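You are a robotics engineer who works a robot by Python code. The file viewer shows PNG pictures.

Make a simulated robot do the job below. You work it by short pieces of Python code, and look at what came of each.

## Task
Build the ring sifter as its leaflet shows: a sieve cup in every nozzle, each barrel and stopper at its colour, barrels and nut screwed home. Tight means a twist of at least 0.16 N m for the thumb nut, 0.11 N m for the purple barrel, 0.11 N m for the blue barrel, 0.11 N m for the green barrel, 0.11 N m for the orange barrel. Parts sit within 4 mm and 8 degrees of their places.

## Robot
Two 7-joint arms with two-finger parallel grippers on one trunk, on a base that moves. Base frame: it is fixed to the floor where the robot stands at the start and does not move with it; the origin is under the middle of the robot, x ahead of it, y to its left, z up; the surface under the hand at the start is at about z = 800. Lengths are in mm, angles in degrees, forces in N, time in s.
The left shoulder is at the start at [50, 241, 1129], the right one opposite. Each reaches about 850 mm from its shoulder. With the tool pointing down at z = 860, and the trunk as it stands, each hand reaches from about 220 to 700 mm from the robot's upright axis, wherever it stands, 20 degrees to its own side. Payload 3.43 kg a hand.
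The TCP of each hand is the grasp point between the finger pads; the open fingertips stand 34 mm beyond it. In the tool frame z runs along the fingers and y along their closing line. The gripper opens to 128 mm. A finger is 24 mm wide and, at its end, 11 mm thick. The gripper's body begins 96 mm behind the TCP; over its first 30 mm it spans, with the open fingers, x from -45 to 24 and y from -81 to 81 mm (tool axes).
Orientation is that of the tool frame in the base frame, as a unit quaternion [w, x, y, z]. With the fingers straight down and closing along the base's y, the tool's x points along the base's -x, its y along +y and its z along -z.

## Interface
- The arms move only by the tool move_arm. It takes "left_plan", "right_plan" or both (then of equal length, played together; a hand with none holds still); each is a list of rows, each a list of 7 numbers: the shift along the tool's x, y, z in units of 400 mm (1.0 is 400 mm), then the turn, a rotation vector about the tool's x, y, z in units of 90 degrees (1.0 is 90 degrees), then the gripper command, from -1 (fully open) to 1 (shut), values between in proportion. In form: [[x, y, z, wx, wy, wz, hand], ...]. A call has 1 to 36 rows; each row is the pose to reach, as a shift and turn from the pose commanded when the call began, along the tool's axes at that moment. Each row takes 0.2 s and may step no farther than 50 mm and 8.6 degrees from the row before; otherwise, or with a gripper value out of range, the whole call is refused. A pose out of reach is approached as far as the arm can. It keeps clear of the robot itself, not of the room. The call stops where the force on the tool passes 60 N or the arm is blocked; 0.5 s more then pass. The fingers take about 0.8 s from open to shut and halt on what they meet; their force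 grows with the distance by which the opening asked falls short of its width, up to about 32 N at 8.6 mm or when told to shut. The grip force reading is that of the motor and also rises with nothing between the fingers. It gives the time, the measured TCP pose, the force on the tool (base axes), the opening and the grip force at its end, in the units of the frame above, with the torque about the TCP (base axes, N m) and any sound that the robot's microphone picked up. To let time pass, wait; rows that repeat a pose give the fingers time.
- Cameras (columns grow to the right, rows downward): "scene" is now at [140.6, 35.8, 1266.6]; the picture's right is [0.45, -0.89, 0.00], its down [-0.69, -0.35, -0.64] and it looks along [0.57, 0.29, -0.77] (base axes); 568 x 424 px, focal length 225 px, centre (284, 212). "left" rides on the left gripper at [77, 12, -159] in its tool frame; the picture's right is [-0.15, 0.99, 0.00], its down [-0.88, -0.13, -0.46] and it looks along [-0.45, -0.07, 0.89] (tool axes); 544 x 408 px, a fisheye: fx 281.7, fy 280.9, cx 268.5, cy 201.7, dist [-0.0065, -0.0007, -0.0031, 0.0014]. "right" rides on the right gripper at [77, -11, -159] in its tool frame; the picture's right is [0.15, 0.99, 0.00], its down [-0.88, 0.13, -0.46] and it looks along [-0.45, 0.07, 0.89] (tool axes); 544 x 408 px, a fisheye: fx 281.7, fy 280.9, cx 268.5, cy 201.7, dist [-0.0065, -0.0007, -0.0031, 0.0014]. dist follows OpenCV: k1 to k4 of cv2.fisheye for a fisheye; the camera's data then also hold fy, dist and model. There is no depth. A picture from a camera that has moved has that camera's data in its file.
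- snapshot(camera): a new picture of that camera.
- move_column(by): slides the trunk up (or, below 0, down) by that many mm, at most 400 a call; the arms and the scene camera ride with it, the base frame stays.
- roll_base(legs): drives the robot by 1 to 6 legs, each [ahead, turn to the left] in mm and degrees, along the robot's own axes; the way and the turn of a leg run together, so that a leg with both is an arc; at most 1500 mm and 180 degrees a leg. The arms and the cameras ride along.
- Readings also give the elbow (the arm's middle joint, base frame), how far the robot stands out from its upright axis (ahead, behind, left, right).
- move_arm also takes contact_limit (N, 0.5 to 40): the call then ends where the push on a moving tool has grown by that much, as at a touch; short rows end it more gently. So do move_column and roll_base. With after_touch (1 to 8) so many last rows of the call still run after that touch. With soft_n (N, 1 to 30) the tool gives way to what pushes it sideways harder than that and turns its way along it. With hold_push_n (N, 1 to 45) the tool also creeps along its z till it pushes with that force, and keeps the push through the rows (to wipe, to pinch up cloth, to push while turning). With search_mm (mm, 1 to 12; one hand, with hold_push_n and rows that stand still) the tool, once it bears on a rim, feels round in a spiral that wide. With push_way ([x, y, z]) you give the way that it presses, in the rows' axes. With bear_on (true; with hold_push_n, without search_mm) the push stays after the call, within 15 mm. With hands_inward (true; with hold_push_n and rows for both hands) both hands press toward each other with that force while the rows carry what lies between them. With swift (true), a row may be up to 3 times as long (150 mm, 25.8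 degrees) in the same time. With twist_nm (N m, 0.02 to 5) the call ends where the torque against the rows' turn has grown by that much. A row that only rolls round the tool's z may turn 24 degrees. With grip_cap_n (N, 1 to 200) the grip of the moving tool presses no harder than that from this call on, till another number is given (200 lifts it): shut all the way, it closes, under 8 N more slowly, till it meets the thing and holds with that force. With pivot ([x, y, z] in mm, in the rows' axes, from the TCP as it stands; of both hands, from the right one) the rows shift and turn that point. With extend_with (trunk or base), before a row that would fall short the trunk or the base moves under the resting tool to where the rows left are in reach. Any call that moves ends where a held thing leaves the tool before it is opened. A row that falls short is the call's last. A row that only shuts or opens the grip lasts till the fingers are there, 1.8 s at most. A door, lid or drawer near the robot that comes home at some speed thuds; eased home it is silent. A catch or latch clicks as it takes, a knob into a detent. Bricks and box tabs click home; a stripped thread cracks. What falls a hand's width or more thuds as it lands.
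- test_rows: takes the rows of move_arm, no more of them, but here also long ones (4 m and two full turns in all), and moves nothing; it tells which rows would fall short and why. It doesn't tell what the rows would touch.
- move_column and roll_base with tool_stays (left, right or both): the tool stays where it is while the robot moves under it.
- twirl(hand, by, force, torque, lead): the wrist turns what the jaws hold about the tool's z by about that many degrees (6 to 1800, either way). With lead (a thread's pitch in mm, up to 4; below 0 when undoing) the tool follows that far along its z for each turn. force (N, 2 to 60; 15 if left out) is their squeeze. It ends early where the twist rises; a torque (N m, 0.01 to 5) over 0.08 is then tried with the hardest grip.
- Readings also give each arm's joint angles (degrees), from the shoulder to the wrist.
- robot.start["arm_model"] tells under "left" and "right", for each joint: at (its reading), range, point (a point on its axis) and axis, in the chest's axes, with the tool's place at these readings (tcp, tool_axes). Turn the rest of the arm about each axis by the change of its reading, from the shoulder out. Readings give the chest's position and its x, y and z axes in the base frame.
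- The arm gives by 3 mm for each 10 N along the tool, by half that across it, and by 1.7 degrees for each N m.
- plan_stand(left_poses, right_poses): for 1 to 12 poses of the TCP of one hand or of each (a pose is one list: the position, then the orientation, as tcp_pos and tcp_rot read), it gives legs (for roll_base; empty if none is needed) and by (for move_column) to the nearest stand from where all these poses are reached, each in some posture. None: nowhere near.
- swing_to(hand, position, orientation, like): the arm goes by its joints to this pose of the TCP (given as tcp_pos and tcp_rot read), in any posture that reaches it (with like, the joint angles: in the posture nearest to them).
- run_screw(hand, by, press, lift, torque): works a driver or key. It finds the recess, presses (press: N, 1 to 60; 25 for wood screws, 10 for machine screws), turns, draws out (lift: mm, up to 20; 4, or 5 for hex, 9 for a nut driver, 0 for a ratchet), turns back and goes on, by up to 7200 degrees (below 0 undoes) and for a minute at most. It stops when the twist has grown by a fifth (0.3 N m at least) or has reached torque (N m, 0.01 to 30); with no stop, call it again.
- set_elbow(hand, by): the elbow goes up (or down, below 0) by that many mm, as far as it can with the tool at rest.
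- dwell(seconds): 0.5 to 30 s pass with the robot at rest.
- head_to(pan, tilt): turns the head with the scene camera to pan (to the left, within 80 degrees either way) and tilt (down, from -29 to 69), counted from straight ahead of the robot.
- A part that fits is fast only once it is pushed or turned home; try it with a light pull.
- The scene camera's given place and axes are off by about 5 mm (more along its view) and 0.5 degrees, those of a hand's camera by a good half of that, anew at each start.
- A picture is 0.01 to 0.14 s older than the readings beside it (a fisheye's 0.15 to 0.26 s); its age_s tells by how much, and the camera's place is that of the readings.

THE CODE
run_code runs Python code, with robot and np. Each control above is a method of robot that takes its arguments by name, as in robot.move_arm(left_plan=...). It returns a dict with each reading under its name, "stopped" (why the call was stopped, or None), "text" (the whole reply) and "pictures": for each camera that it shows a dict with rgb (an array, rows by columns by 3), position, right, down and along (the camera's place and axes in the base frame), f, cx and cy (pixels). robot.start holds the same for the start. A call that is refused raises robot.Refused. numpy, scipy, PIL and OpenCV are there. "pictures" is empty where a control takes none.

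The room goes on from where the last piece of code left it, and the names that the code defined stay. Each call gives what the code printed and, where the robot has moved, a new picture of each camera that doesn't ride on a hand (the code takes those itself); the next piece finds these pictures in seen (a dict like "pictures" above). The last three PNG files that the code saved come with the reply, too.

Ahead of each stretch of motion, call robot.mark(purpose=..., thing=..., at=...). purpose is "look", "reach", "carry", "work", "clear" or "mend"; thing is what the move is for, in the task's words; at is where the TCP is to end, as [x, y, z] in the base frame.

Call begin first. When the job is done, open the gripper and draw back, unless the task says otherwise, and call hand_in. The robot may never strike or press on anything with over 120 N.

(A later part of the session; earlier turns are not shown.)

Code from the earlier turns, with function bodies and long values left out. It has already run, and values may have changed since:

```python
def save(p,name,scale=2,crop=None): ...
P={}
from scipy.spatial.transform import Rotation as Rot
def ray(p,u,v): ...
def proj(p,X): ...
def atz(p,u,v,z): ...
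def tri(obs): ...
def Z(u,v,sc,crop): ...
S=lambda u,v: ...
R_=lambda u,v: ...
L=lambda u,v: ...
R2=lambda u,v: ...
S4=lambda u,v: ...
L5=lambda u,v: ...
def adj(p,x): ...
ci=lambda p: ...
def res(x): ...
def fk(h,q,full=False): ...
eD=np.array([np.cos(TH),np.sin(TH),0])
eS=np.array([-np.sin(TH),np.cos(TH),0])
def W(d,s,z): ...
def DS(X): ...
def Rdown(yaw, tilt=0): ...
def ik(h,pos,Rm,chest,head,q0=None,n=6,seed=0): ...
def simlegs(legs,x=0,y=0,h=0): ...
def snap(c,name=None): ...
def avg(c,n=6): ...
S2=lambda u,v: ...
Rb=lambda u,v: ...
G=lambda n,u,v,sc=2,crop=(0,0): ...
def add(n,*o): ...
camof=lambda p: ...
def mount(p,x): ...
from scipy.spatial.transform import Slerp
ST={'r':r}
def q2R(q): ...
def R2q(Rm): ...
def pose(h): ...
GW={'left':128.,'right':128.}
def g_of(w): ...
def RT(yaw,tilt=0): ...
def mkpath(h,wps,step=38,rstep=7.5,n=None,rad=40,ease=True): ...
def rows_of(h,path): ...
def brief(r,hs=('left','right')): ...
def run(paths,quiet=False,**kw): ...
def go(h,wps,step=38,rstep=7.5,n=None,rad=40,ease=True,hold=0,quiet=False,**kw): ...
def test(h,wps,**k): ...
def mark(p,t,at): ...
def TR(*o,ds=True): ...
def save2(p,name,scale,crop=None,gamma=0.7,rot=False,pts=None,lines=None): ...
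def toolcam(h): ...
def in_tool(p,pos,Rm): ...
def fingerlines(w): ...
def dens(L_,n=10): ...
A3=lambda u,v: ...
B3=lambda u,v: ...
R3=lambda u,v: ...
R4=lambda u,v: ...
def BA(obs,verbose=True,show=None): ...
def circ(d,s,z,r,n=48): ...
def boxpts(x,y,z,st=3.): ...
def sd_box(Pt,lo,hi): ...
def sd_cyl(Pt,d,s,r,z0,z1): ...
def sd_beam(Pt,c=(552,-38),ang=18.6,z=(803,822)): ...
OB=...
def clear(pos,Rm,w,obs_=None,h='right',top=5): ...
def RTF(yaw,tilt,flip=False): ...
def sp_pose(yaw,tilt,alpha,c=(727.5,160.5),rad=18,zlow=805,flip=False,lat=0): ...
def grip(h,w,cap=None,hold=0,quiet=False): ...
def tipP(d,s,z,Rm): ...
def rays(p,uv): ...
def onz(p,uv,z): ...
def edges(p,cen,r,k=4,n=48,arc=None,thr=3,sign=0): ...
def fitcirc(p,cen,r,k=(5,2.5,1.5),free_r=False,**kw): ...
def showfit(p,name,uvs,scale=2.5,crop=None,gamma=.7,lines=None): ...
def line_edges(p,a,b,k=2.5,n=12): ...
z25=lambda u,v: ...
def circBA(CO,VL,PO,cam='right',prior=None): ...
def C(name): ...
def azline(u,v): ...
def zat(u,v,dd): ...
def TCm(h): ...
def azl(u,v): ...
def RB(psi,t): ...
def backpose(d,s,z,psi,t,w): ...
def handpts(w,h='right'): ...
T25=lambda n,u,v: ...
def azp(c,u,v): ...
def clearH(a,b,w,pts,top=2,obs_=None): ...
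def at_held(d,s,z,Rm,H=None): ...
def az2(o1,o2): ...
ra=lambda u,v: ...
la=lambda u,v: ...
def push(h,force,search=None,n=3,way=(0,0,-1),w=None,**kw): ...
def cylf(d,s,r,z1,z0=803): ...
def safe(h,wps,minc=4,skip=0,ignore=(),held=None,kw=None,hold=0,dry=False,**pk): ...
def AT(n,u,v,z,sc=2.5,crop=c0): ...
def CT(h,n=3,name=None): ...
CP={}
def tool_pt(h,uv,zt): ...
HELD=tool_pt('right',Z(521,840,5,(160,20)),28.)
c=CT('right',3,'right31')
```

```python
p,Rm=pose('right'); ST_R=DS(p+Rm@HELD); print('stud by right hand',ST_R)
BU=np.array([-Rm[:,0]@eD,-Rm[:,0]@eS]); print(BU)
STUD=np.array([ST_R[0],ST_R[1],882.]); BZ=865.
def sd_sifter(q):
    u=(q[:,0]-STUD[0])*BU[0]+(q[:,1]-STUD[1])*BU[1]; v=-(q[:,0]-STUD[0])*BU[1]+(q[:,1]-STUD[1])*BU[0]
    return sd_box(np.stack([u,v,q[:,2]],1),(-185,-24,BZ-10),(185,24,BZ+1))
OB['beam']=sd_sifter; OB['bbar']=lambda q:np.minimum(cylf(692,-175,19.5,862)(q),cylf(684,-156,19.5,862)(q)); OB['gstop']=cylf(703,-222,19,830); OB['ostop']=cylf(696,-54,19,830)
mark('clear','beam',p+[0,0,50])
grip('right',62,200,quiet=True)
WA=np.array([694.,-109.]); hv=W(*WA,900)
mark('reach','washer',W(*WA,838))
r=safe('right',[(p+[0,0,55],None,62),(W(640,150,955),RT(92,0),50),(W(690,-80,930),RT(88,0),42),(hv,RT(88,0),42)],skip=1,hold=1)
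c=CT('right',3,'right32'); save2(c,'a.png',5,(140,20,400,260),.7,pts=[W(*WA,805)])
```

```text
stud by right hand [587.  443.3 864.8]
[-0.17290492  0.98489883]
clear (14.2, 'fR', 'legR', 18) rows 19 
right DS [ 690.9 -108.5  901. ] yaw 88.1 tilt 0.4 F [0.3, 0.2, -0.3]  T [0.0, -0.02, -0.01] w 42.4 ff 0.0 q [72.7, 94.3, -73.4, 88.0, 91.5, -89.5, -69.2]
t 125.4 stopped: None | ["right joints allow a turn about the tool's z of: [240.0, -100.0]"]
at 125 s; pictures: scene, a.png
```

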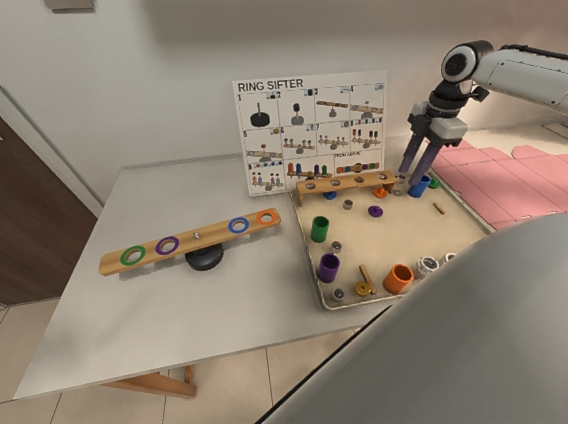

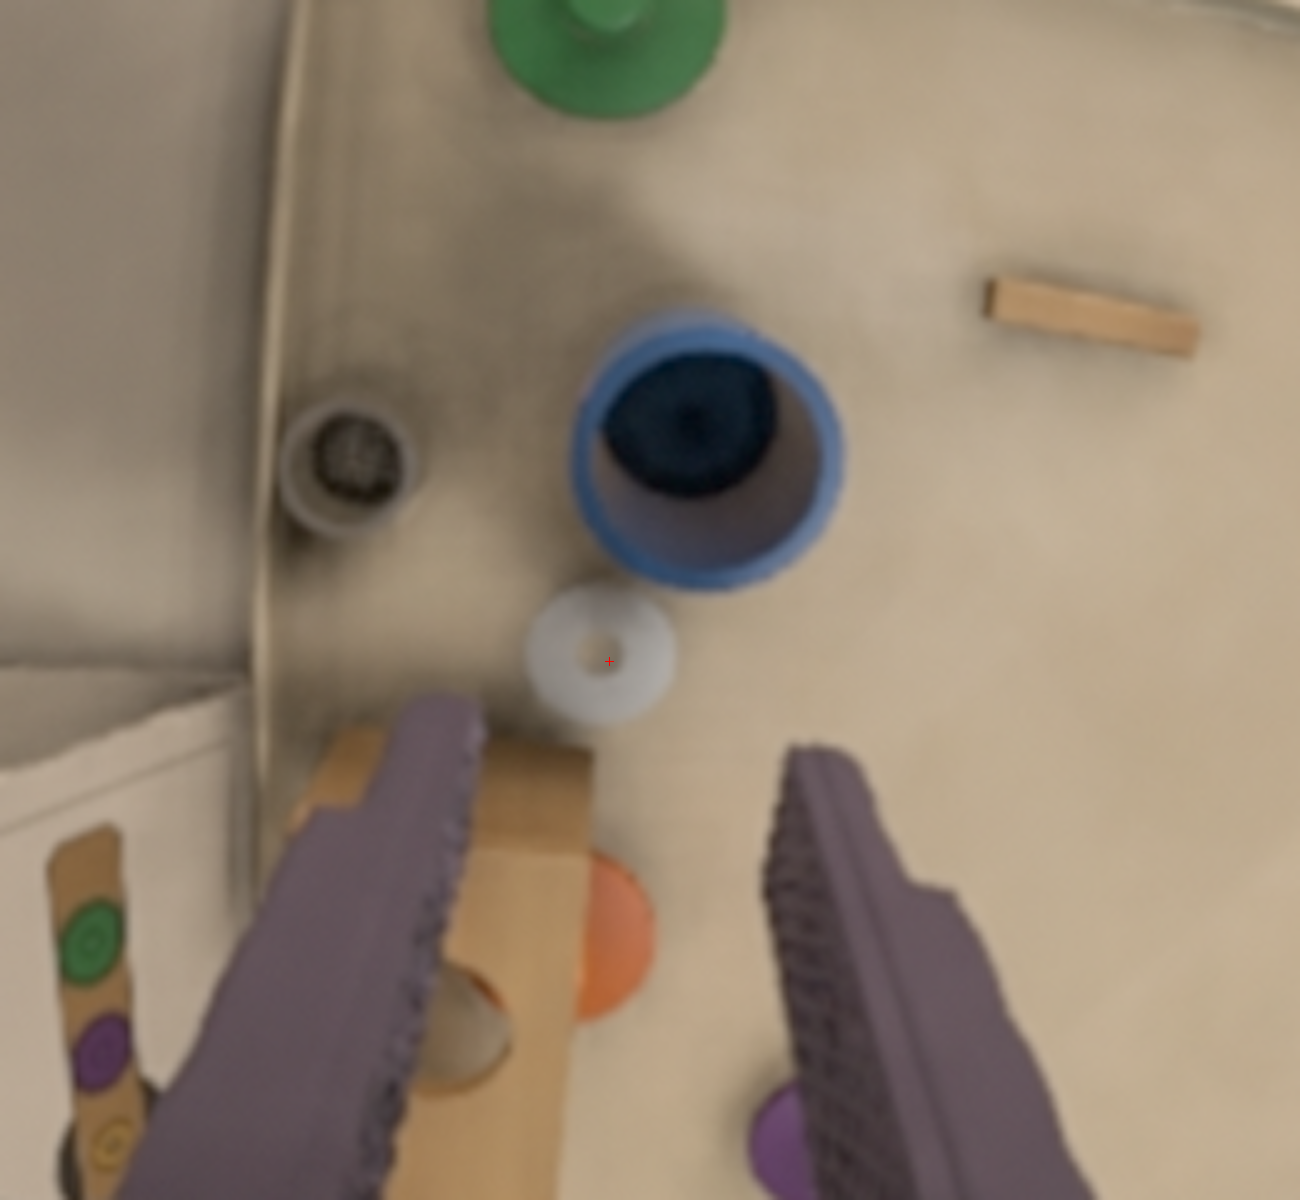

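```python
c=CP['right32']
f=fitcirc(c,atz(c,*Z(601,655,5,(140,20)),805),14,free_r=True); wa=DS(f[0]); print('washer',wa,f[1],f[4])
f=fitcirc(c,atz(c,*Z(708,458,5,(140,20)),859.5),19,free_r=True,arc=[(-60,240)]); BB=DS(f[0]); print('bbar',BB,f[1],f[4])
print('cup4',DS(atz(c,*Z(346,470,5,(140,20)),819.5)),'leg',DS(atz(c,*Z(592,752,5,(140,20)),803.5)),DS(atz(c,*Z(588,855,5,(140,20)),853)),'gstop',DS(atz(c,*Z(607,0,5,(140,20)),814)))
OB['bbar']=cylf(BB[0],BB[1],19.5,861); OB['cup4']=cylf(740,-141,12,821)
r=safe('right',[(W(wa[0],wa[1]-.5,846),RT(90,0),37)],step=16,minc=3)
p,Rm=pose('right')
r=go('right',[(p+[0,0,-13],None,None)],n=6,ease=False,contact_limit=2)
c=CT('right',2,'right33'); save2(c,'a.png',8,(195,110,335,230),.7)
```

```text
washer [ 695.6 -109.8  805. ] 13.639170365161513 (48, 48, 0.2)
bbar [ 684.2 -157.3  859.5] 18.721686488001033 (40, 40, 0.11)
cup4 [ 741.2 -143.7  819.5] leg [695.4 -90.  803.5] [694.8 -92.5 853. ] gstop [ 705.9 -226.2  814. ]
clear (5.4, 'fR', 'legR', 1) rows 6 
right DS [ 698.3 -109.3  845.7] yaw 89.9 tilt 0.1 F [-0.5, 0.1, 0.5]  T [0.01, 0.0, 0.03] w 37.3 ff 0.2 q [67.5, 92.0, -77.8, 85.2, 91.7, -79.9, -71.7]
t 127.0 stopped: None | ["right joints allow a turn about the tool's z of: [240.0, -100.0]"]
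right DS [ 698.9 -108.4  838.3] yaw 89.9 tilt 0.1 F [-0.8, 0.5, 0.4]  T [0.0, -0.04, 0.01] w 37.3 ff 0.0 q [66.7, 91.9, -78.3, 85.2, 91.8, -78.5, -71.6]
t 128.6 stopped: stopped in row 5 (right hand): the force on the tool changed by as much as was asked; the commanded pose now lies on the row's line, as far along as the tool got | ["right joints allow a turn about the tool's z of: [240.0, -100.0]", "stopped in row 5 (right hand): the force on the tool changed by as much as was asked; the commanded pose now lies on the row's line, as far along as the tool got"]
at 129 s; pictures: scene, a.png
```

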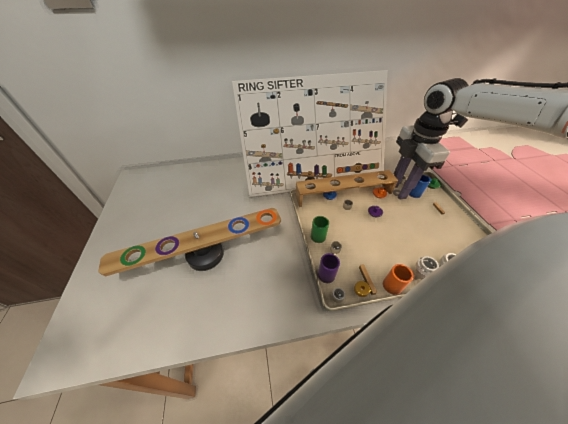

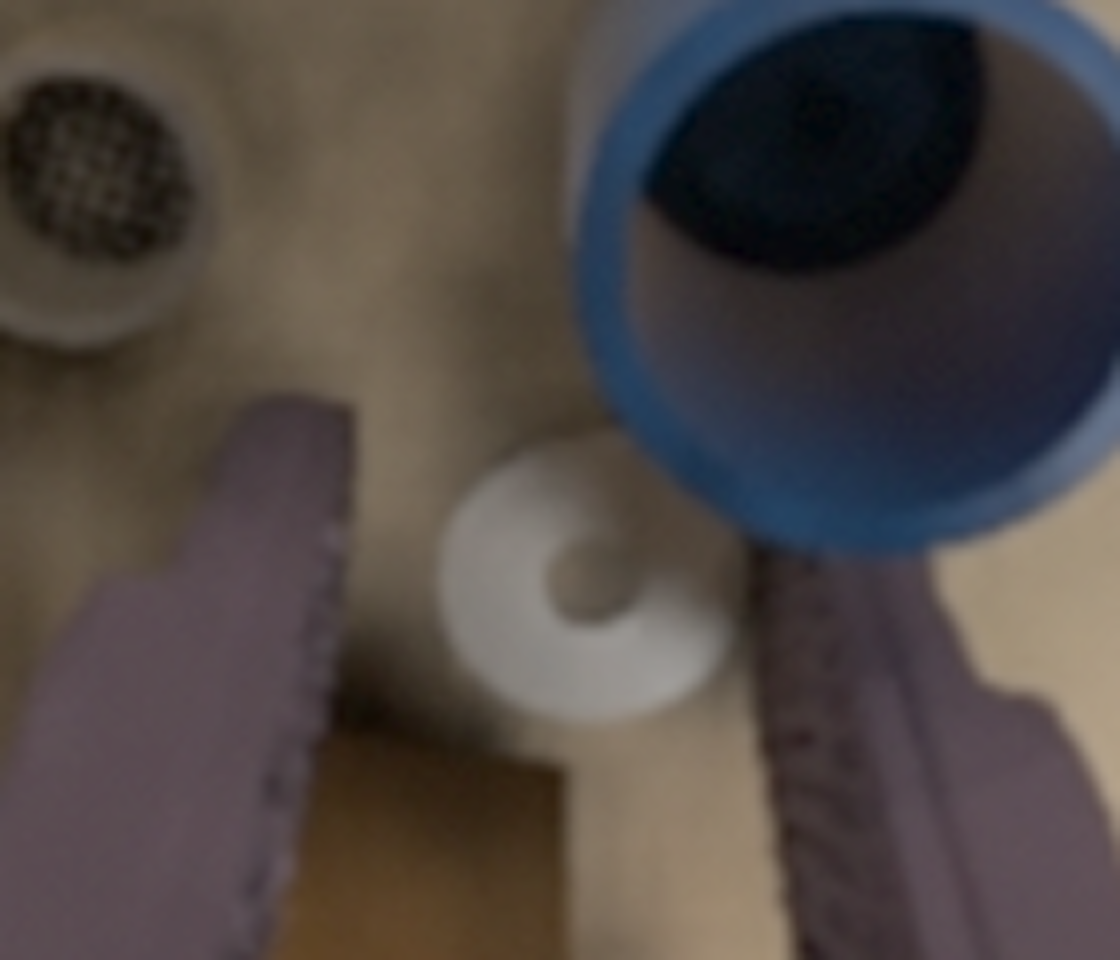

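```python
CMD={'left':None,'right':None}
def base_pose(h):
    p,Rm=pose(h)
    if CMD[h] is None or np.linalg.norm(CMD[h][0]-p)>5: return p,Rm
    return (p+CMD[h][0])/2, Slerp([0,1],Rot.from_matrix([Rm,CMD[h][1]]))(0.7).as_matrix()
def rows_of(h,path):
    p0,R0=base_pose(h)
    return [list(map(float,np.r_[R0.T@(p-p0)/400,Rot.from_matrix(R0.T@Rm).as_rotvec()/(np.pi/2),g_of(w)])) for p,Rm,w in path]
def run(paths,quiet=False,**kw):
    n=max(len(p) for p in paths.values())
    args={h+'_plan':rows_of(h,p+[p[-1]]*(n-len(p))) for h,p in paths.items()}
    r=robot.move_arm(**args,**kw)
    for h,p in paths.items():
        GW[h]=p[-1][2]
        if r['stopped'] or 'hold_push_n' in kw or 'soft_n' in kw: CMD[h]=None
        else:
            p0,R0=CMD[h] if CMD[h] is not None and np.linalg.norm(CMD[h][0]-pose(h)[0])<=5 else pose(h); row=np.array(args[h+'_plan'][-1])
            pe=p0+R0@row[:3]*400; Re=R0@Rot.from_rotvec(row[3:6]*np.pi/2).as_matrix()
            pm=np.array(r[h+'_tcp_pos']); CMD[h]=(pe+0.2*(pm-pe),Slerp([0,1],Rot.from_matrix([Re,q2R(r[h+'_tcp_rot'])]))(0.2).as_matrix())
    ST['r']=r
    if not quiet: brief(r,tuple(paths))
    return r
def rel(h,dv,n=1,hold=0,w=None,quiet=False,**kw):
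    """exact shift of the commanded pose, base axes"""
    p0,R0=base_pose(h); w=GW[h] if w is None else w
    return run({h:[(p0+np.array(dv)*min(1,(i+1)/n),R0,w) for i in range(n+hold)]},quiet,**kw)
_push=push
def push(h,*a,**k): CMD[h]=None; return _push(h,*a,**k)
def brief(r,hs=('left','right')):
    for h in hs:
        p=np.array(r[h+'_tcp_pos']);Rm=q2R(r[h+'_tcp_rot']); z=Rm[:,2]; y=Rm[:,1]
        print(h,'DS',DS(p),'yaw %.1f tilt %.1f'%((np.degrees(np.arctan2(-y[0],y[1]))-13.3+180)%360-180,np.degrees(np.arccos(np.clip(-z[2],-1,1)))),'F',DS(r[h+'_contact_force']),r.get(h+'_mean force',''),'T',r[h+'_wrist_torque'],'w',r[h+'_gripper_width'],'ff',r[h+'_finger_force'],'q',r[h+'_joint angles'])
    known=('left_','right_','time_s','trunk travel','robot x','stands out','chest ','head pan','stopped in','right joints allow','left joints allow')
    print('  t',r['time_s'],'stopped:',(r['stopped'] or '')[:110],[l for l in r['text'].split('\n') if not l.startswith(known)])
r=grip('right',10,12)
if r['right_gripper_width']>20:
    mark('carry','washer onto the stud',W(*STUD[:2],905))
    r=rel('right',W(0,-1,65),n=4,hold=1)
c=CT('right',3,'right34'); save2(c,'a.png',8,(195,110,335,230),.7)
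```

```text
right DS [ 698.9 -108.5  838.4] yaw 89.9 tilt 0.1 F [-0.  -0.5  0.8] [0.0, 0.04, -0.19] T [-0.01, -0.03, 0.02] w 26.3 ff 10.0 q [66.7, 91.9, -78.3, 85.2, 91.7, -78.5, -71.6]
  t 130.4 stopped:  []
right DS [ 698.1 -108.6  901.7] yaw 89.9 tilt 0.1 F [-0.7 -0.   0.2]  T [-0.01, 0.0, 0.03] w 26.3 ff 9.4 q [70.9, 93.1, -71.2, 86.4, 91.0, -89.9, -71.4]
  t 131.8 stopped:  []
at 132 s; pictures: scene, a.png
```

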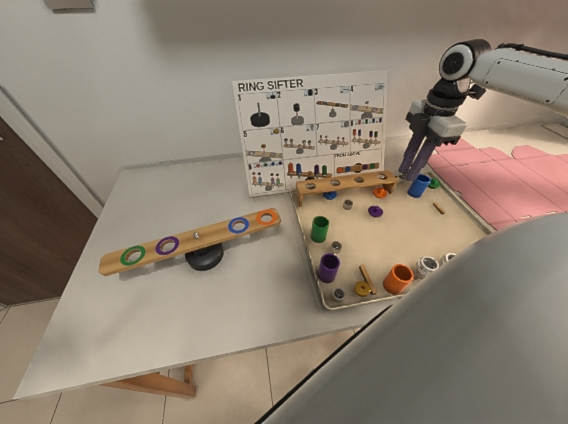

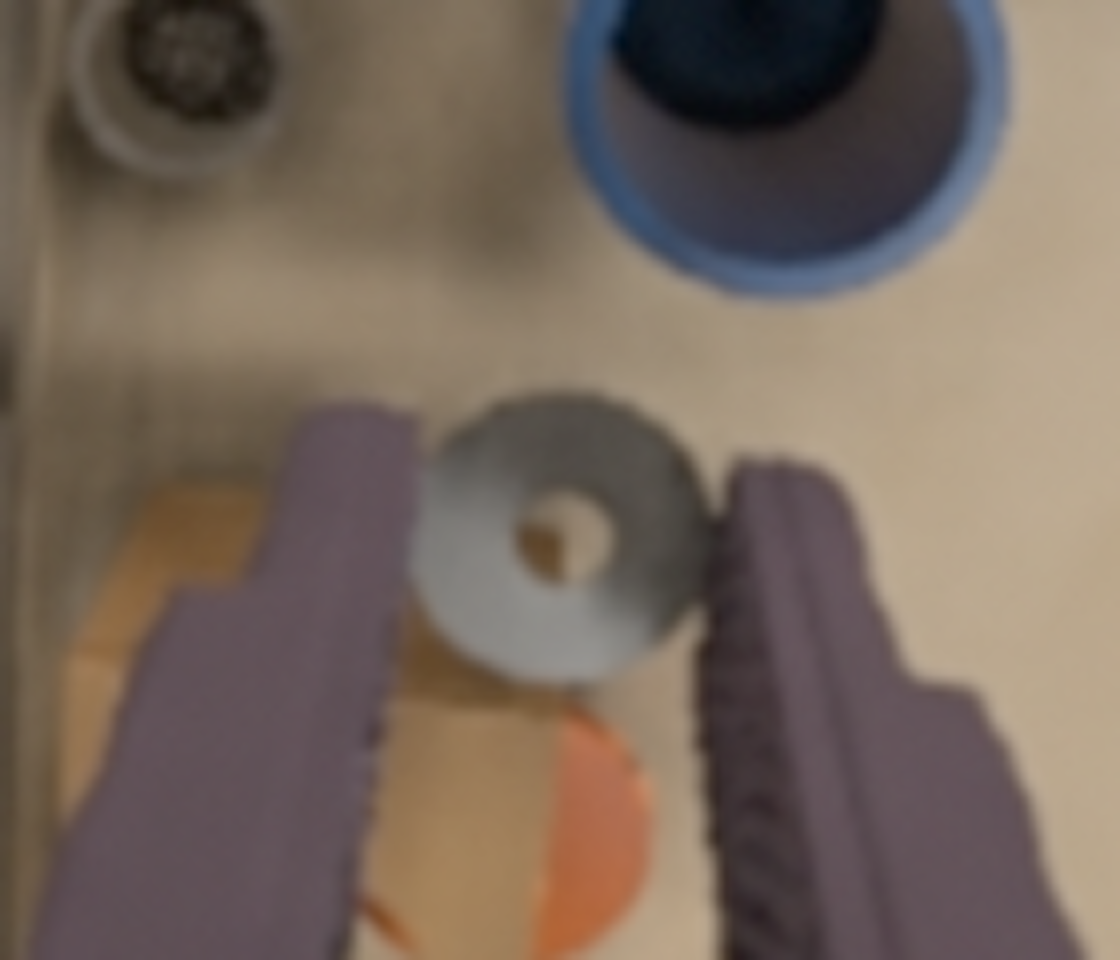

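```python
HELD=tool_pt('right',Z(567,538,8,(195,110)),33.5); print(HELD)
Rw=RT(100,0); hv=at_held(STUD[0],STUD[1],891,Rw)+Rw[:,0]*24
r=safe('right',[(W(670,-40,950),RT(92,0),None),(W(610,330,960),RT(98,0),None),(hv,Rw,None)],held=np.array([HELD]),hold=2)
c=CT('right',3,'right35'); save2(c,'a.png',8,(195,120,335,250),.7,pts=[W(*STUD)])
```

```text
[ 2.6822007  0.4112696 33.5      ]
clear (13.1, 'fL', 'stud', 16) rows 17 
right DS [591.7 422.6 922.7] yaw 99.9 tilt 0.3 F [-1.   0.3  0.2] [0.37, 0.53, -0.27] T [0.0, -0.02, 0.0] w 26.3 ff 10.2 q [87.2, 22.8, -81.3, 90.1, 87.1, -97.8, -7.9]
  t 135.7 stopped:  []
at 136 s; pictures: scene, a.png
```

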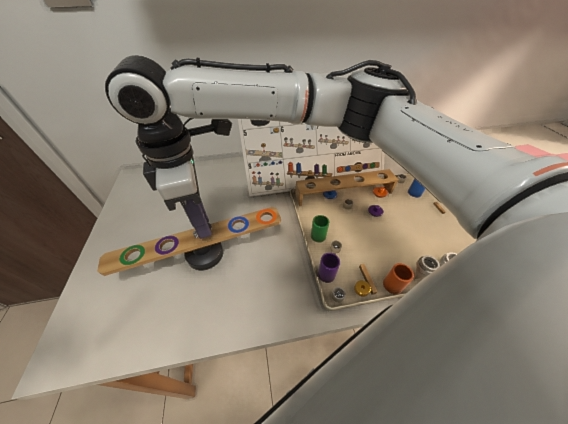

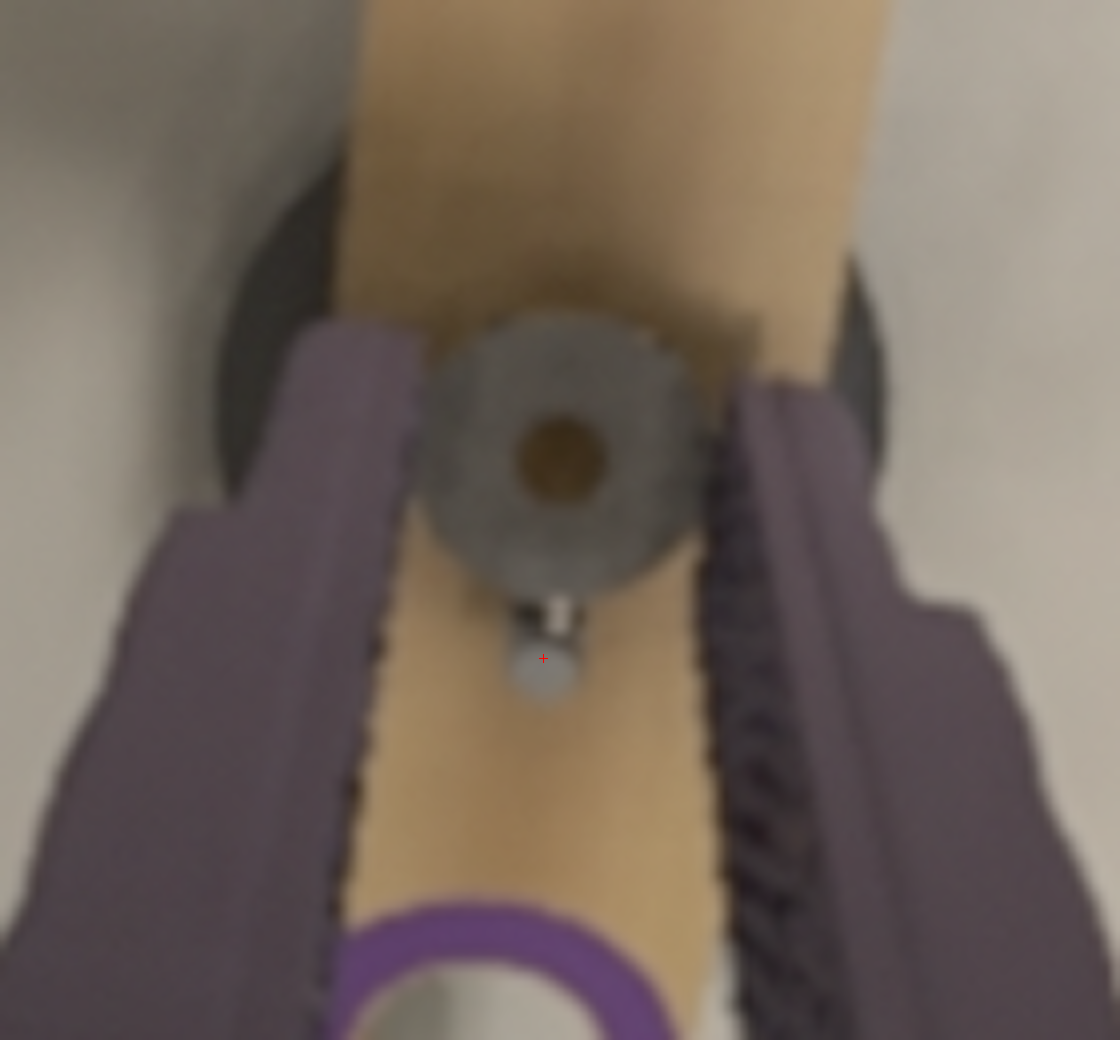

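```python
c=CP['right35']; p,Rm=pose('right')
HELD=tool_pt('right',Z(563,461,8,(195,120)),33.5)
st=atz(c,*Z(545,672,8,(195,120)),882); hl=p+Rm@HELD; dl=st-hl; print(DS(st),DS(hl))
r=rel('right',[dl[0],dl[1],dl[2]+4],n=3,hold=2)
c=CT('right',3,'right36'); save2(c,'a.png',14,(235,150,300,210),.7)
```

```text
[586.3 444.7 882. ] [592.1 420.1 889.2]
right DS [587.6 445.6 920. ] yaw 100.0 tilt 0.3 F [-2.  -2.2  0.7] [-0.66, -1.36, 0.53] T [-0.08, 0.0, -0.01] w 26.3 ff 10.0 q [87.1, 18.5, -81.6, 86.2, 86.5, -97.7, -7.6]
  t 136.8 stopped:  []
at 137 s; pictures: scene, a.png
```

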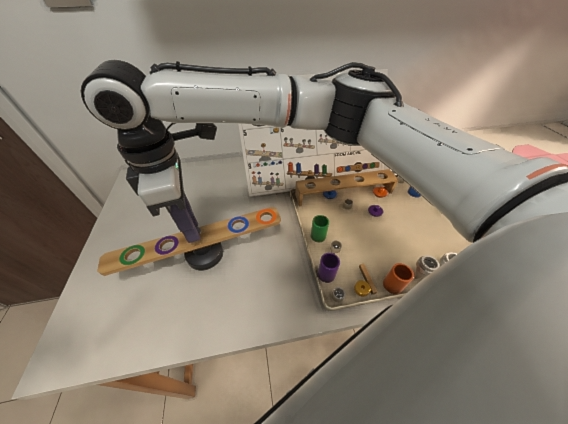

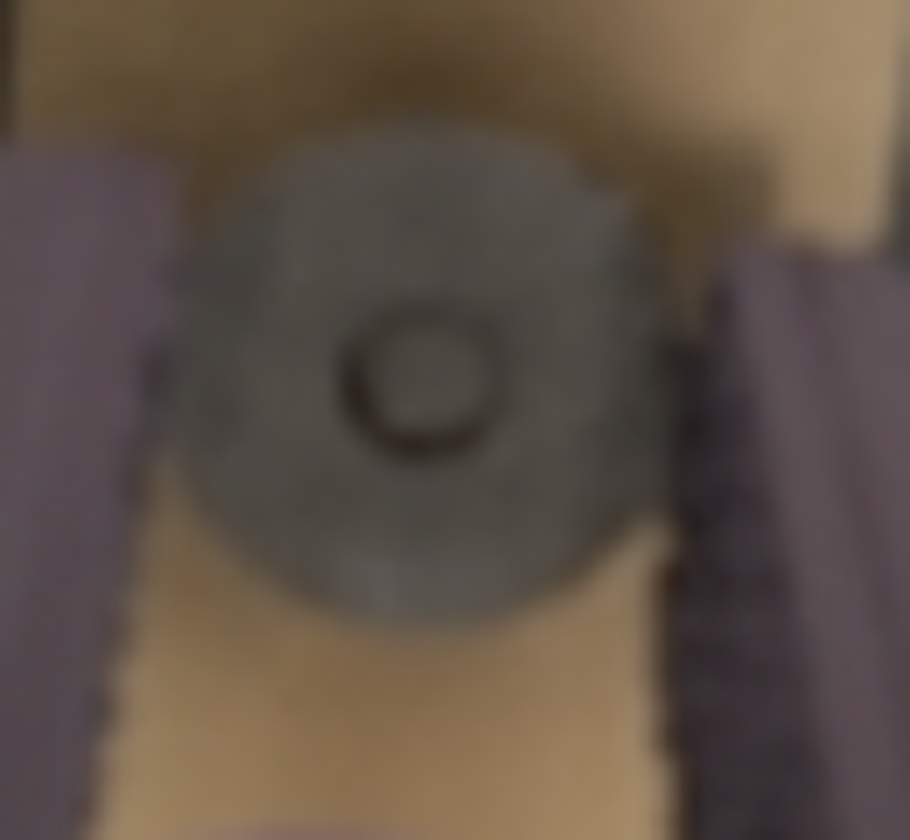

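```python
mark('carry','washer onto the stud',W(587,445,900))
p,Rm=base_pose('right')
r=go('right',[(p+W(-.6,-.8,-2),Rm,None),(p+W(-.6,-.8,-23),Rm,None)],step=4,rad=1,contact_limit=3.5)
c=CT('right',3,'right37'); save2(c,'a.png',14,(235,150,300,210),.7)
```

```text
right DS [586.1 444.  905.4] yaw 99.8 tilt 0.3 F [ 0.1 -1.   0.6]  T [0.01, -0.02, -0.02] w 26.3 ff 9.5 q [85.7, 18.9, -82.1, 86.8, 85.2, -96.5, -7.4]
  t 138.6 stopped: stopped in row 7 (right hand): the force on the tool changed by as much as was asked; the commanded pose now l []
at 139 s; pictures: scene, a.png
```

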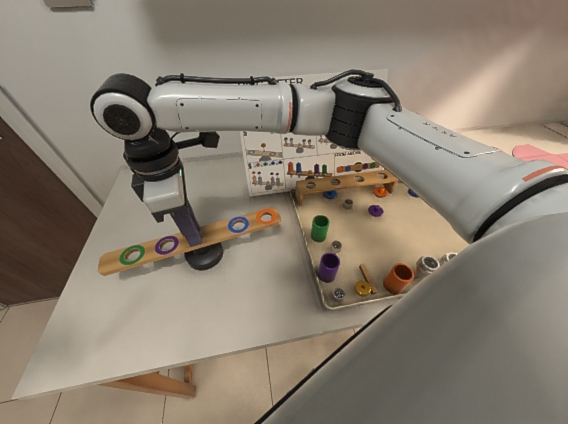

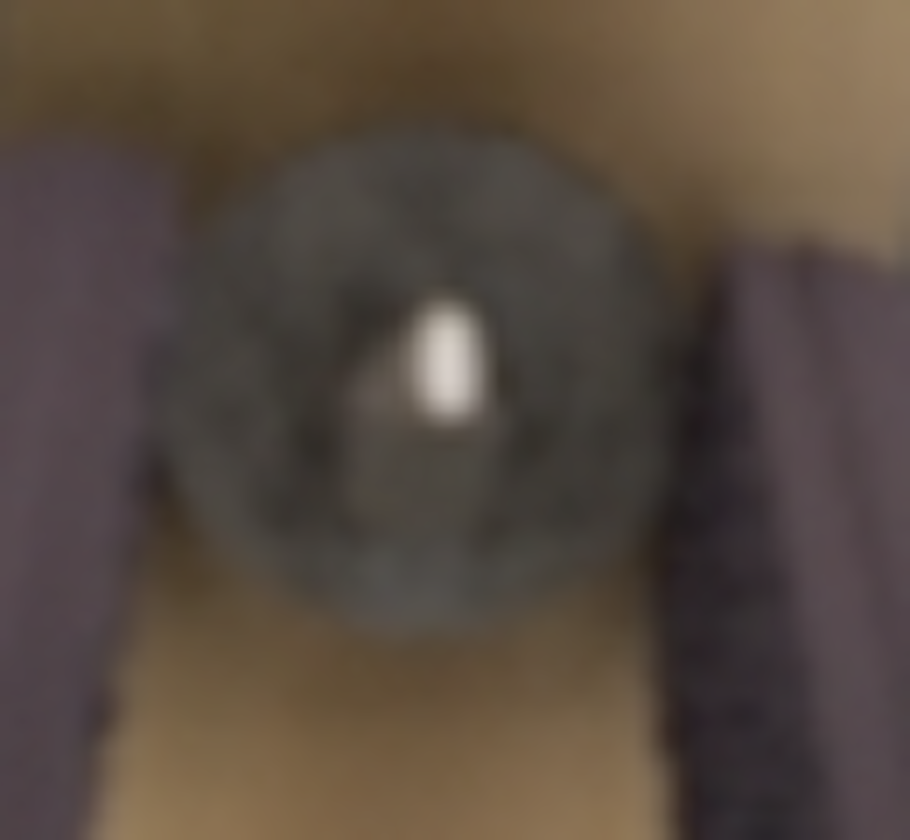

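```python
p,Rm=pose('right')
mark('clear','washer',p+[0,0,60])
grip('right',40,200,quiet=True)
r=safe('right',[(p+[0,0,45],None,None)],ignore=('stud','beam'),step=25,hold=2)
c=CT('right',3,'right38'); save2(c,'a.png',8,(200,60,340,200),.7)
mark('reach','thumb nut',W(437,119,850))
r=robot.move_column(by=60); ST['r']=r
r=robot.roll_base(legs=[[0,-15]]); ST['r']=r; CMD={'left':None,'right':None}; brief(r); print(r['robot x, y, heading'],r['chest position'])
```

```text
clear (70.1, 'fL', 'floor', 0) rows 4 
right DS [585.9 443.  948. ] yaw 99.8 tilt 0.3 F [ 0.2 -0.3 -0.2] [0.02, -0.4, -0.26] T [-0.03, 0.0, 0.04] w 40.1 ff 0.0 q [89.3, 18.4, -79.2, 86.3, 88.3, -100.8, -7.2]
  t 140.7 stopped:  []
left DS [ 407.9  629.1 1134.5] yaw 10.2 tilt 0.0 F [-0.5  0.8  0.1]  T [0.0, -0.01, -0.01] w 127.9 ff 0.1 q [-12.8, 128.3, 33.8, 119.5, -49.7, 84.9, -136.4]
right DS [ 609.2  320.3 1008.6] yaw 84.9 tilt 0.4 F [-0.6  0.1  0. ]  T [0.0, 0.0, 0.03] w 40.1 ff 0.2 q [89.3, 18.5, -79.4, 86.3, 88.4, -100.6, -7.2]
  t 143.6 stopped:  []
[52.7, 311.9, 23.6] [54.6, 312.0, 1191.3]
at 144 s; pictures: scene, a.png
```

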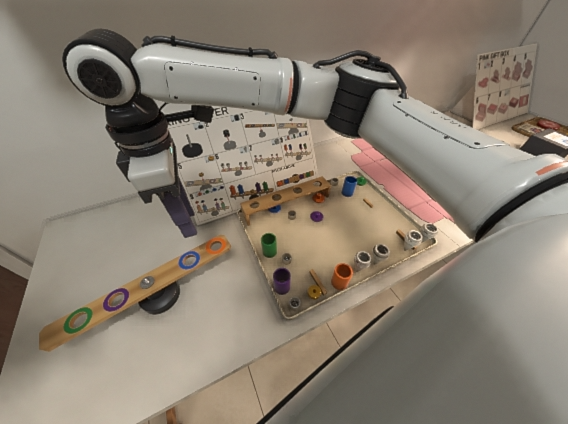

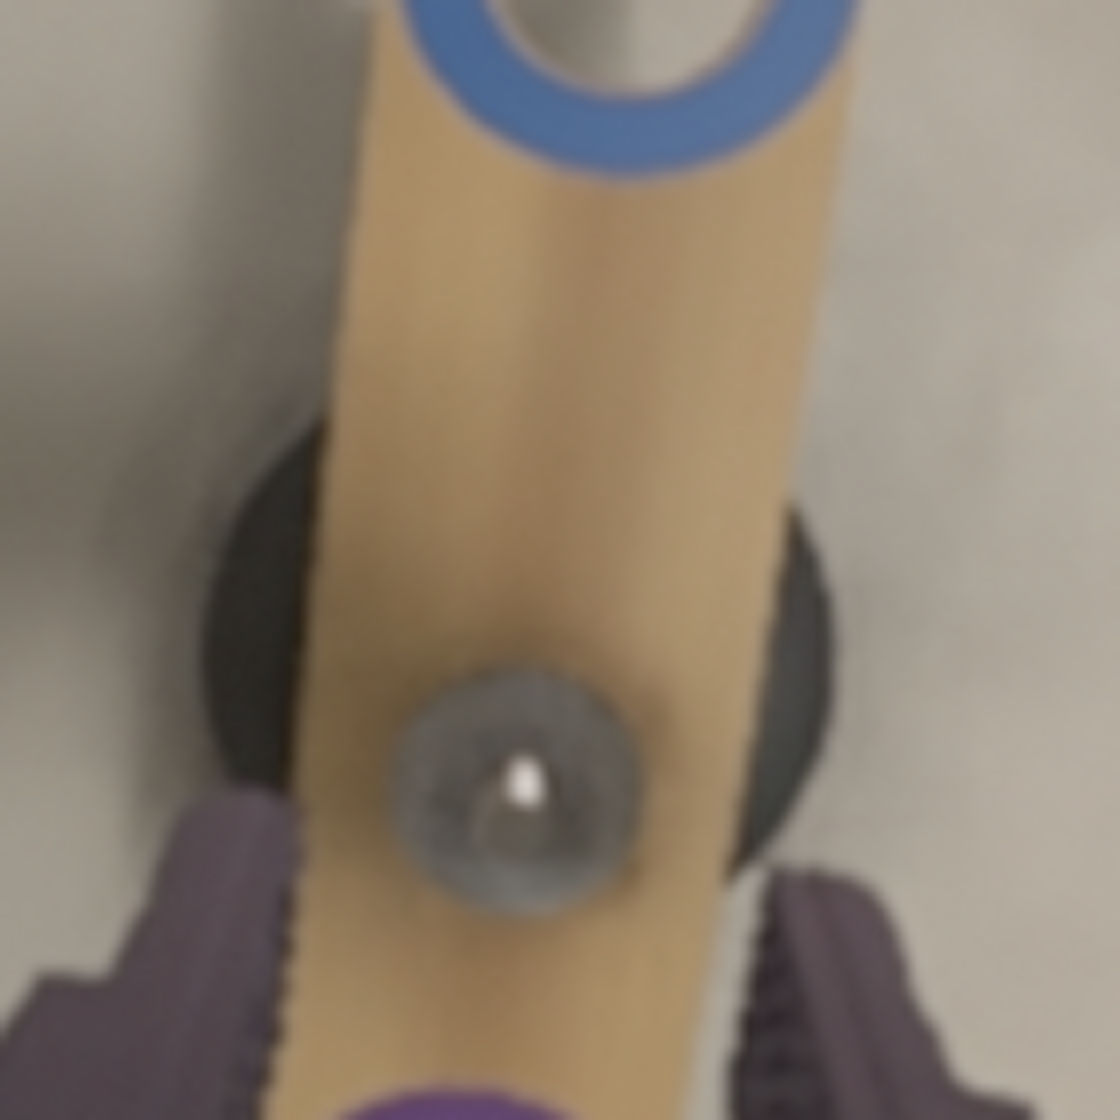

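```python
OB['rimN']=lambda p:sd_box(p,(409,-255,800),(415,200,813)); OB['rimL']=lambda p:sd_box(p,(409,193,800),(760,200,813))
hv=W(440,119,895)
r=safe('right',[(W(520,170,960),RT(65,0),38),(W(445,122,925),RT(52,0),36),(hv,RT(50,0),36)],hold=2)
c=CT('right',3,'right39'); save2(c,'a.png',2.5,None,.7); save2(c,'b.png',10,(205,95,325,205),.7)
```

```text
clear (28.9, 'fR', 'obar', 9) rows 10 
right DS [436.7 116.7 896.1] yaw 50.0 tilt 0.2 F [ 1.  -0.3 -0.2] [0.06, -0.02, -0.54] T [0.03, -0.03, 0.0] w 36.6 ff 0.1 q [68.9, 65.3, -83.8, 142.5, 74.0, -88.9, 36.9]
  t 146.1 stopped:  []
at 146 s; pictures: scene, a.png, b.png
```

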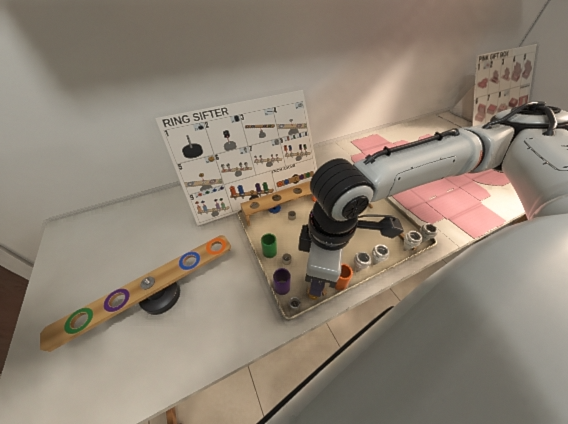

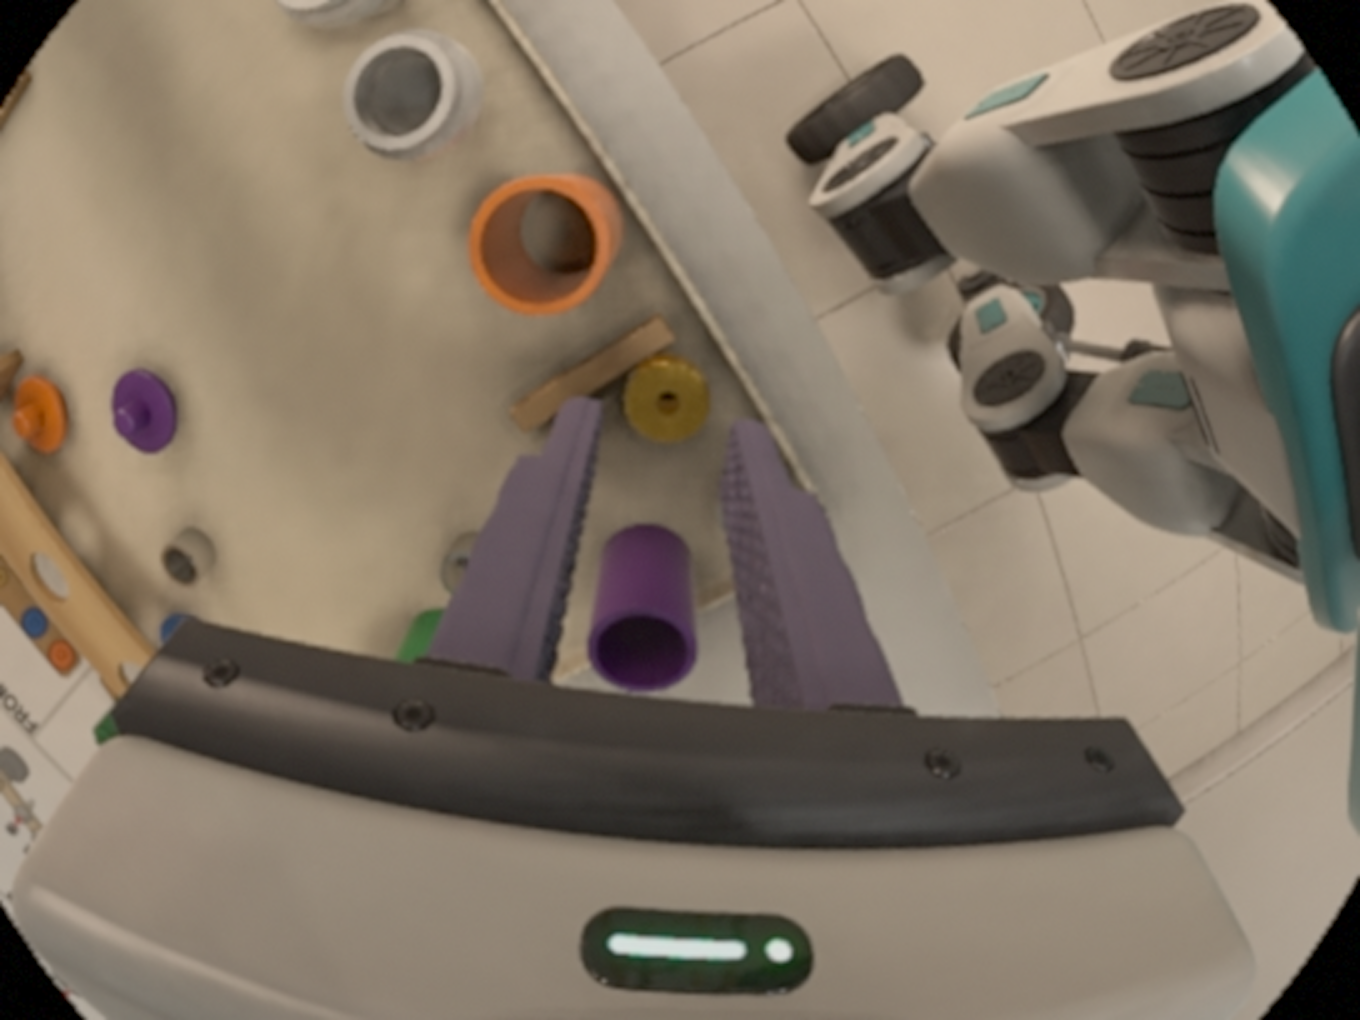

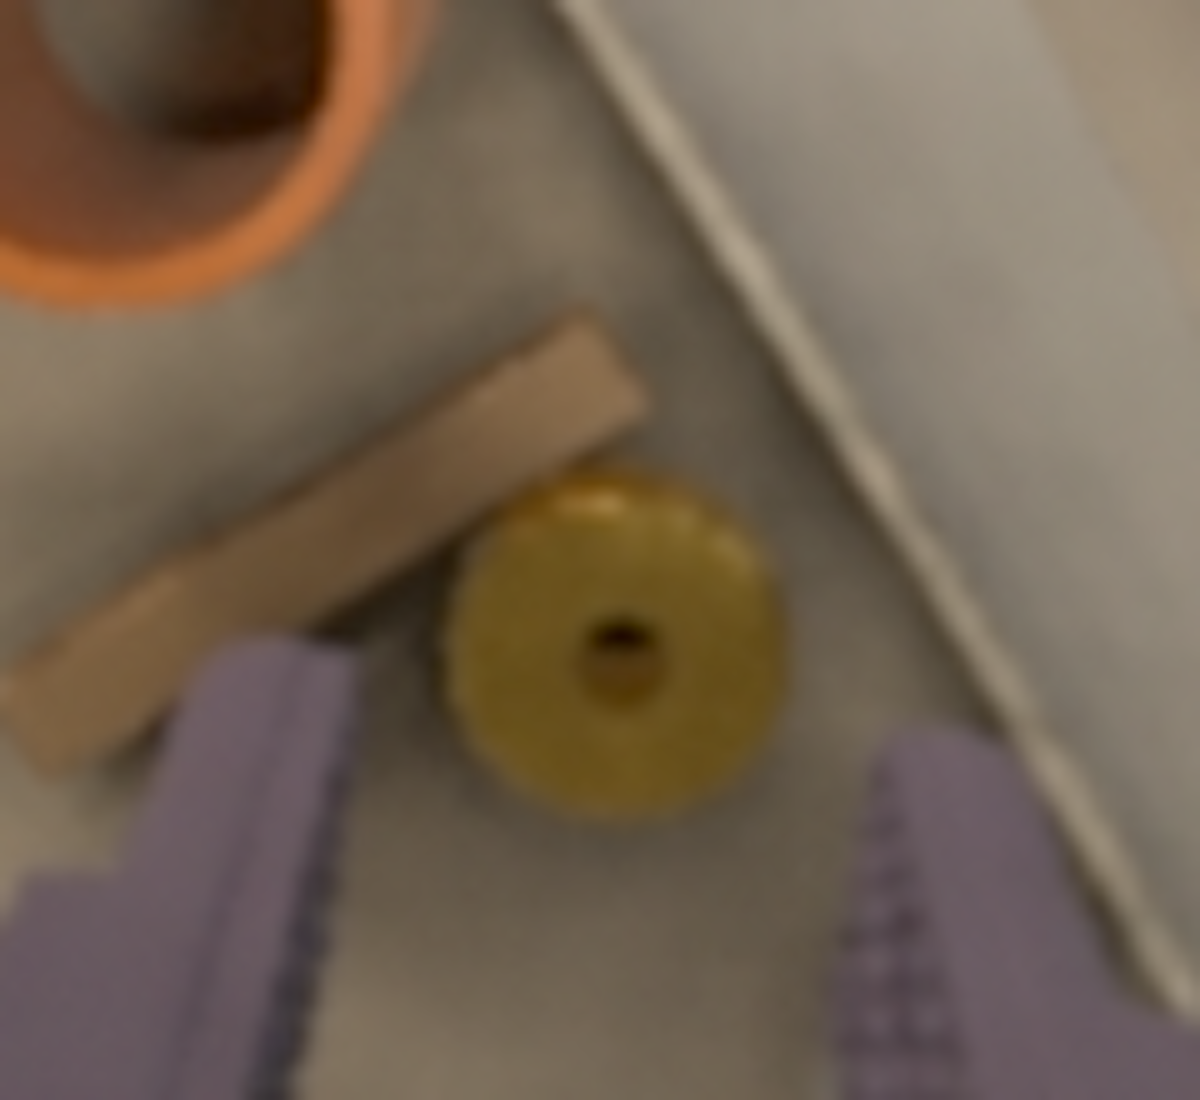

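```python
c=CP['right39']; zb=lambda u,v:Z(u,v,10,(205,95))
def T2(*o): X_,e=tri(list(o)); return DS(X_),e
print('nut',T2((c,)+zb(622,664),(C('right9'),)+z25(646,60),(C('right13'),)+z25(1119,433)))
print('stick near end',T2((c,)+zb(617,364),(C('right9'),)+z25(567,10),(C('right13'),)+z25(1141,396)))
print('stick far end',T2((c,)+zb(22,732),(C('right9'),)+z25(537,246),(C('right13'),)+z25(1069,364)))
for z in(812,815):
    f=fitcirc(c,atz(c,*zb(620,660),z),14.5,free_r=True,arc=[(-50,170)],k=(3,2,1.5)); print(z,DS(f[0]),f[1],f[4])
    print(' stick edge',DS(atz(c,*zb(650,410),z)),DS(atz(c,*zb(50,778),z)),'rim',DS(atz(c,*zb(790,370),z)),DS(atz(c,*zb(815,360),z)),DS(atz(c,*zb(985,690),z)))
print('nut foot',DS(atz(c,*zb(640,468),803.5)))
save2(C('right13'),'a.png',12,(410,125,490,205),.7); save2(C('right9'),'b.png',10,(200,0,310,60),.7)
for n,(u,v,z) in dict(obar=(541,249,859.5),n1=(398,96,869),pbar=(643,652,859.5)).items(): print(n,DS(atz(c,*z25(u,v),z)))
```

```text
nut (array([436.7, 120.6, 816.1]), [1.1, 2.6, 3.6])
stick near end (array([423.9,  98.4, 810. ]), [0.8, 1.8, 2.6])
stick far end (array([487.7,  98.2, 808.5]), [0.9, 2.5, 3.0])
812 [437.4 119.4 812. ] 15.300602233229364 (29, 29, 0.31)
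 stick edge [423.2 102.1 812. ] [487.4 101.9 812. ] rim [411.2 105.4 812. ] [409.  105.7 812. ] [411.5 139.6 812. ]
815 [436.8 118.5 815. ] 15.112325716804373 (29, 29, 0.31)
 stick edge [422.8 101.5 815. ] [486.2 101.2 815. ] rim [411.  104.7 815. ] [408.7 105.  815. ] [411.2 138.5 815. ]
nut foot [428.  108.2 803.5]
obar [432.9  50.6 859.5]
n1 [438.1  -5.5 869. ]
pbar [483.6 178.2 859.5]
at 146 s; pictures: a.png, b.png
```

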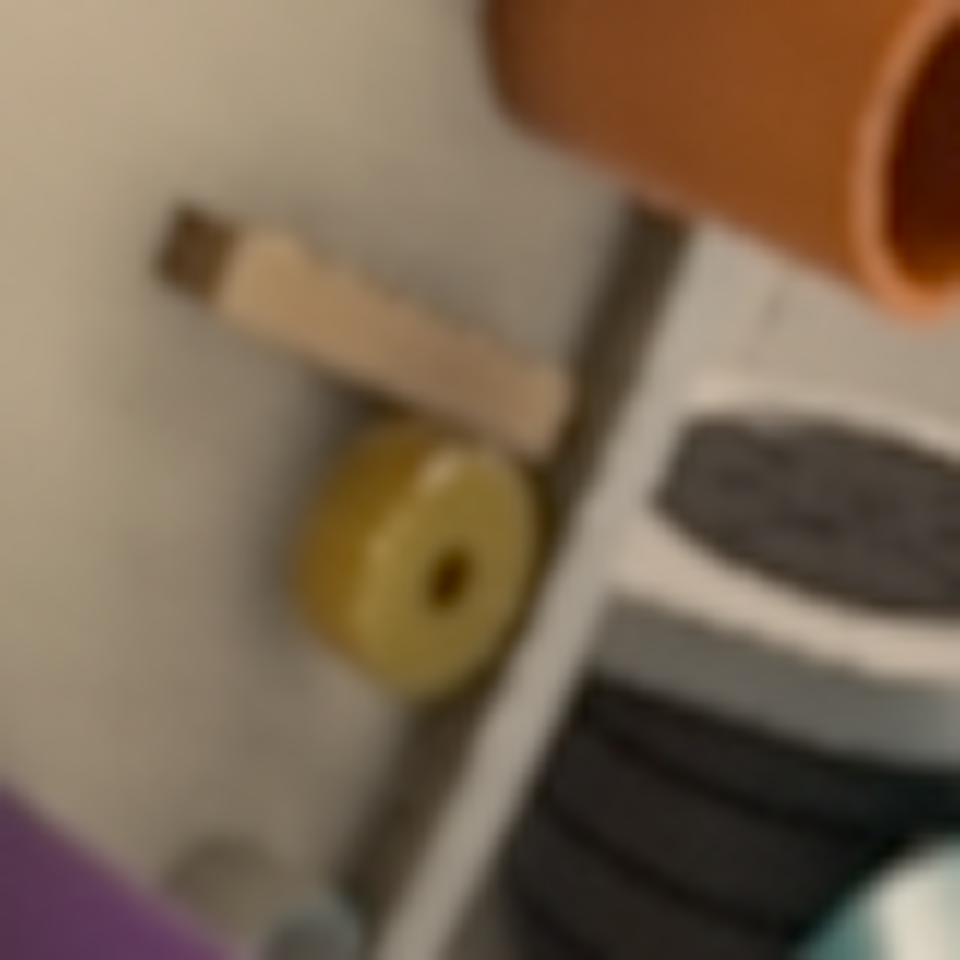

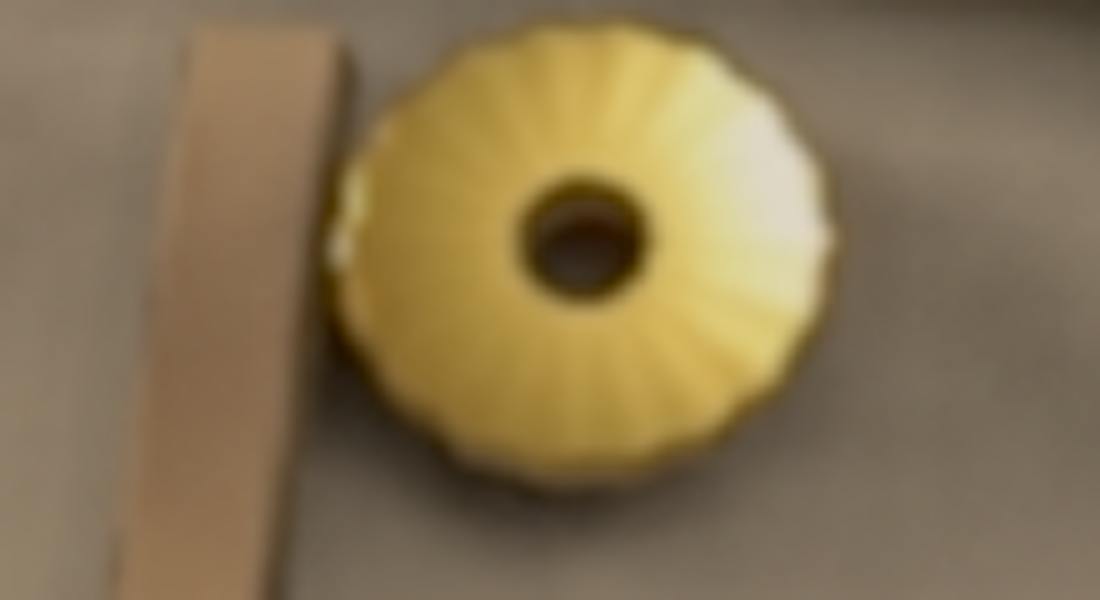

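```python
NUT=np.array([436.8,118.6]); OB['rimN']=lambda p:sd_box(p,(408.5,-255,800),(411.5,200,812)); OB['nut']=cylf(*NUT,15,816.5); OB['obar']=cylf(433,50,19.3,860);OB['n1']=cylf(439,-7,20,871);OB['pbar']=cylf(484,177,19.3,860)
r=safe('right',[(W(NUT[0]+.5,NUT[1]+.5,856),RT(88,0),33.5)],step=12,minc=2,hold=2)
c=CT('right',3,'right40'); save2(c,'b.png',10,(205,110,325,220),.7)
f=fitcirc(c,W(*NUT,816.5),15,free_r=False,arc=[(0,180)],k=(4,2,1.5)); print(DS(f[0]),f[4])
```

```text
clear (5.8, 'fL', 'nut', 6) rows 7 
right DS [440.5 118.7 855.6] yaw 88.1 tilt 0.2 F [ 0.3 -1.1 -0.7] [0.06, -0.29, 0.13] T [-0.01, -0.02, -0.01] w 34.6 ff 0.0 q [68.2, 63.8, -91.5, 139.2, 67.7, -83.6, -1.2]
  t 148.0 stopped:  []
[437.5 118.2 816.5] (20, 23, 0.33)
at 148 s; pictures: scene, b.png
```

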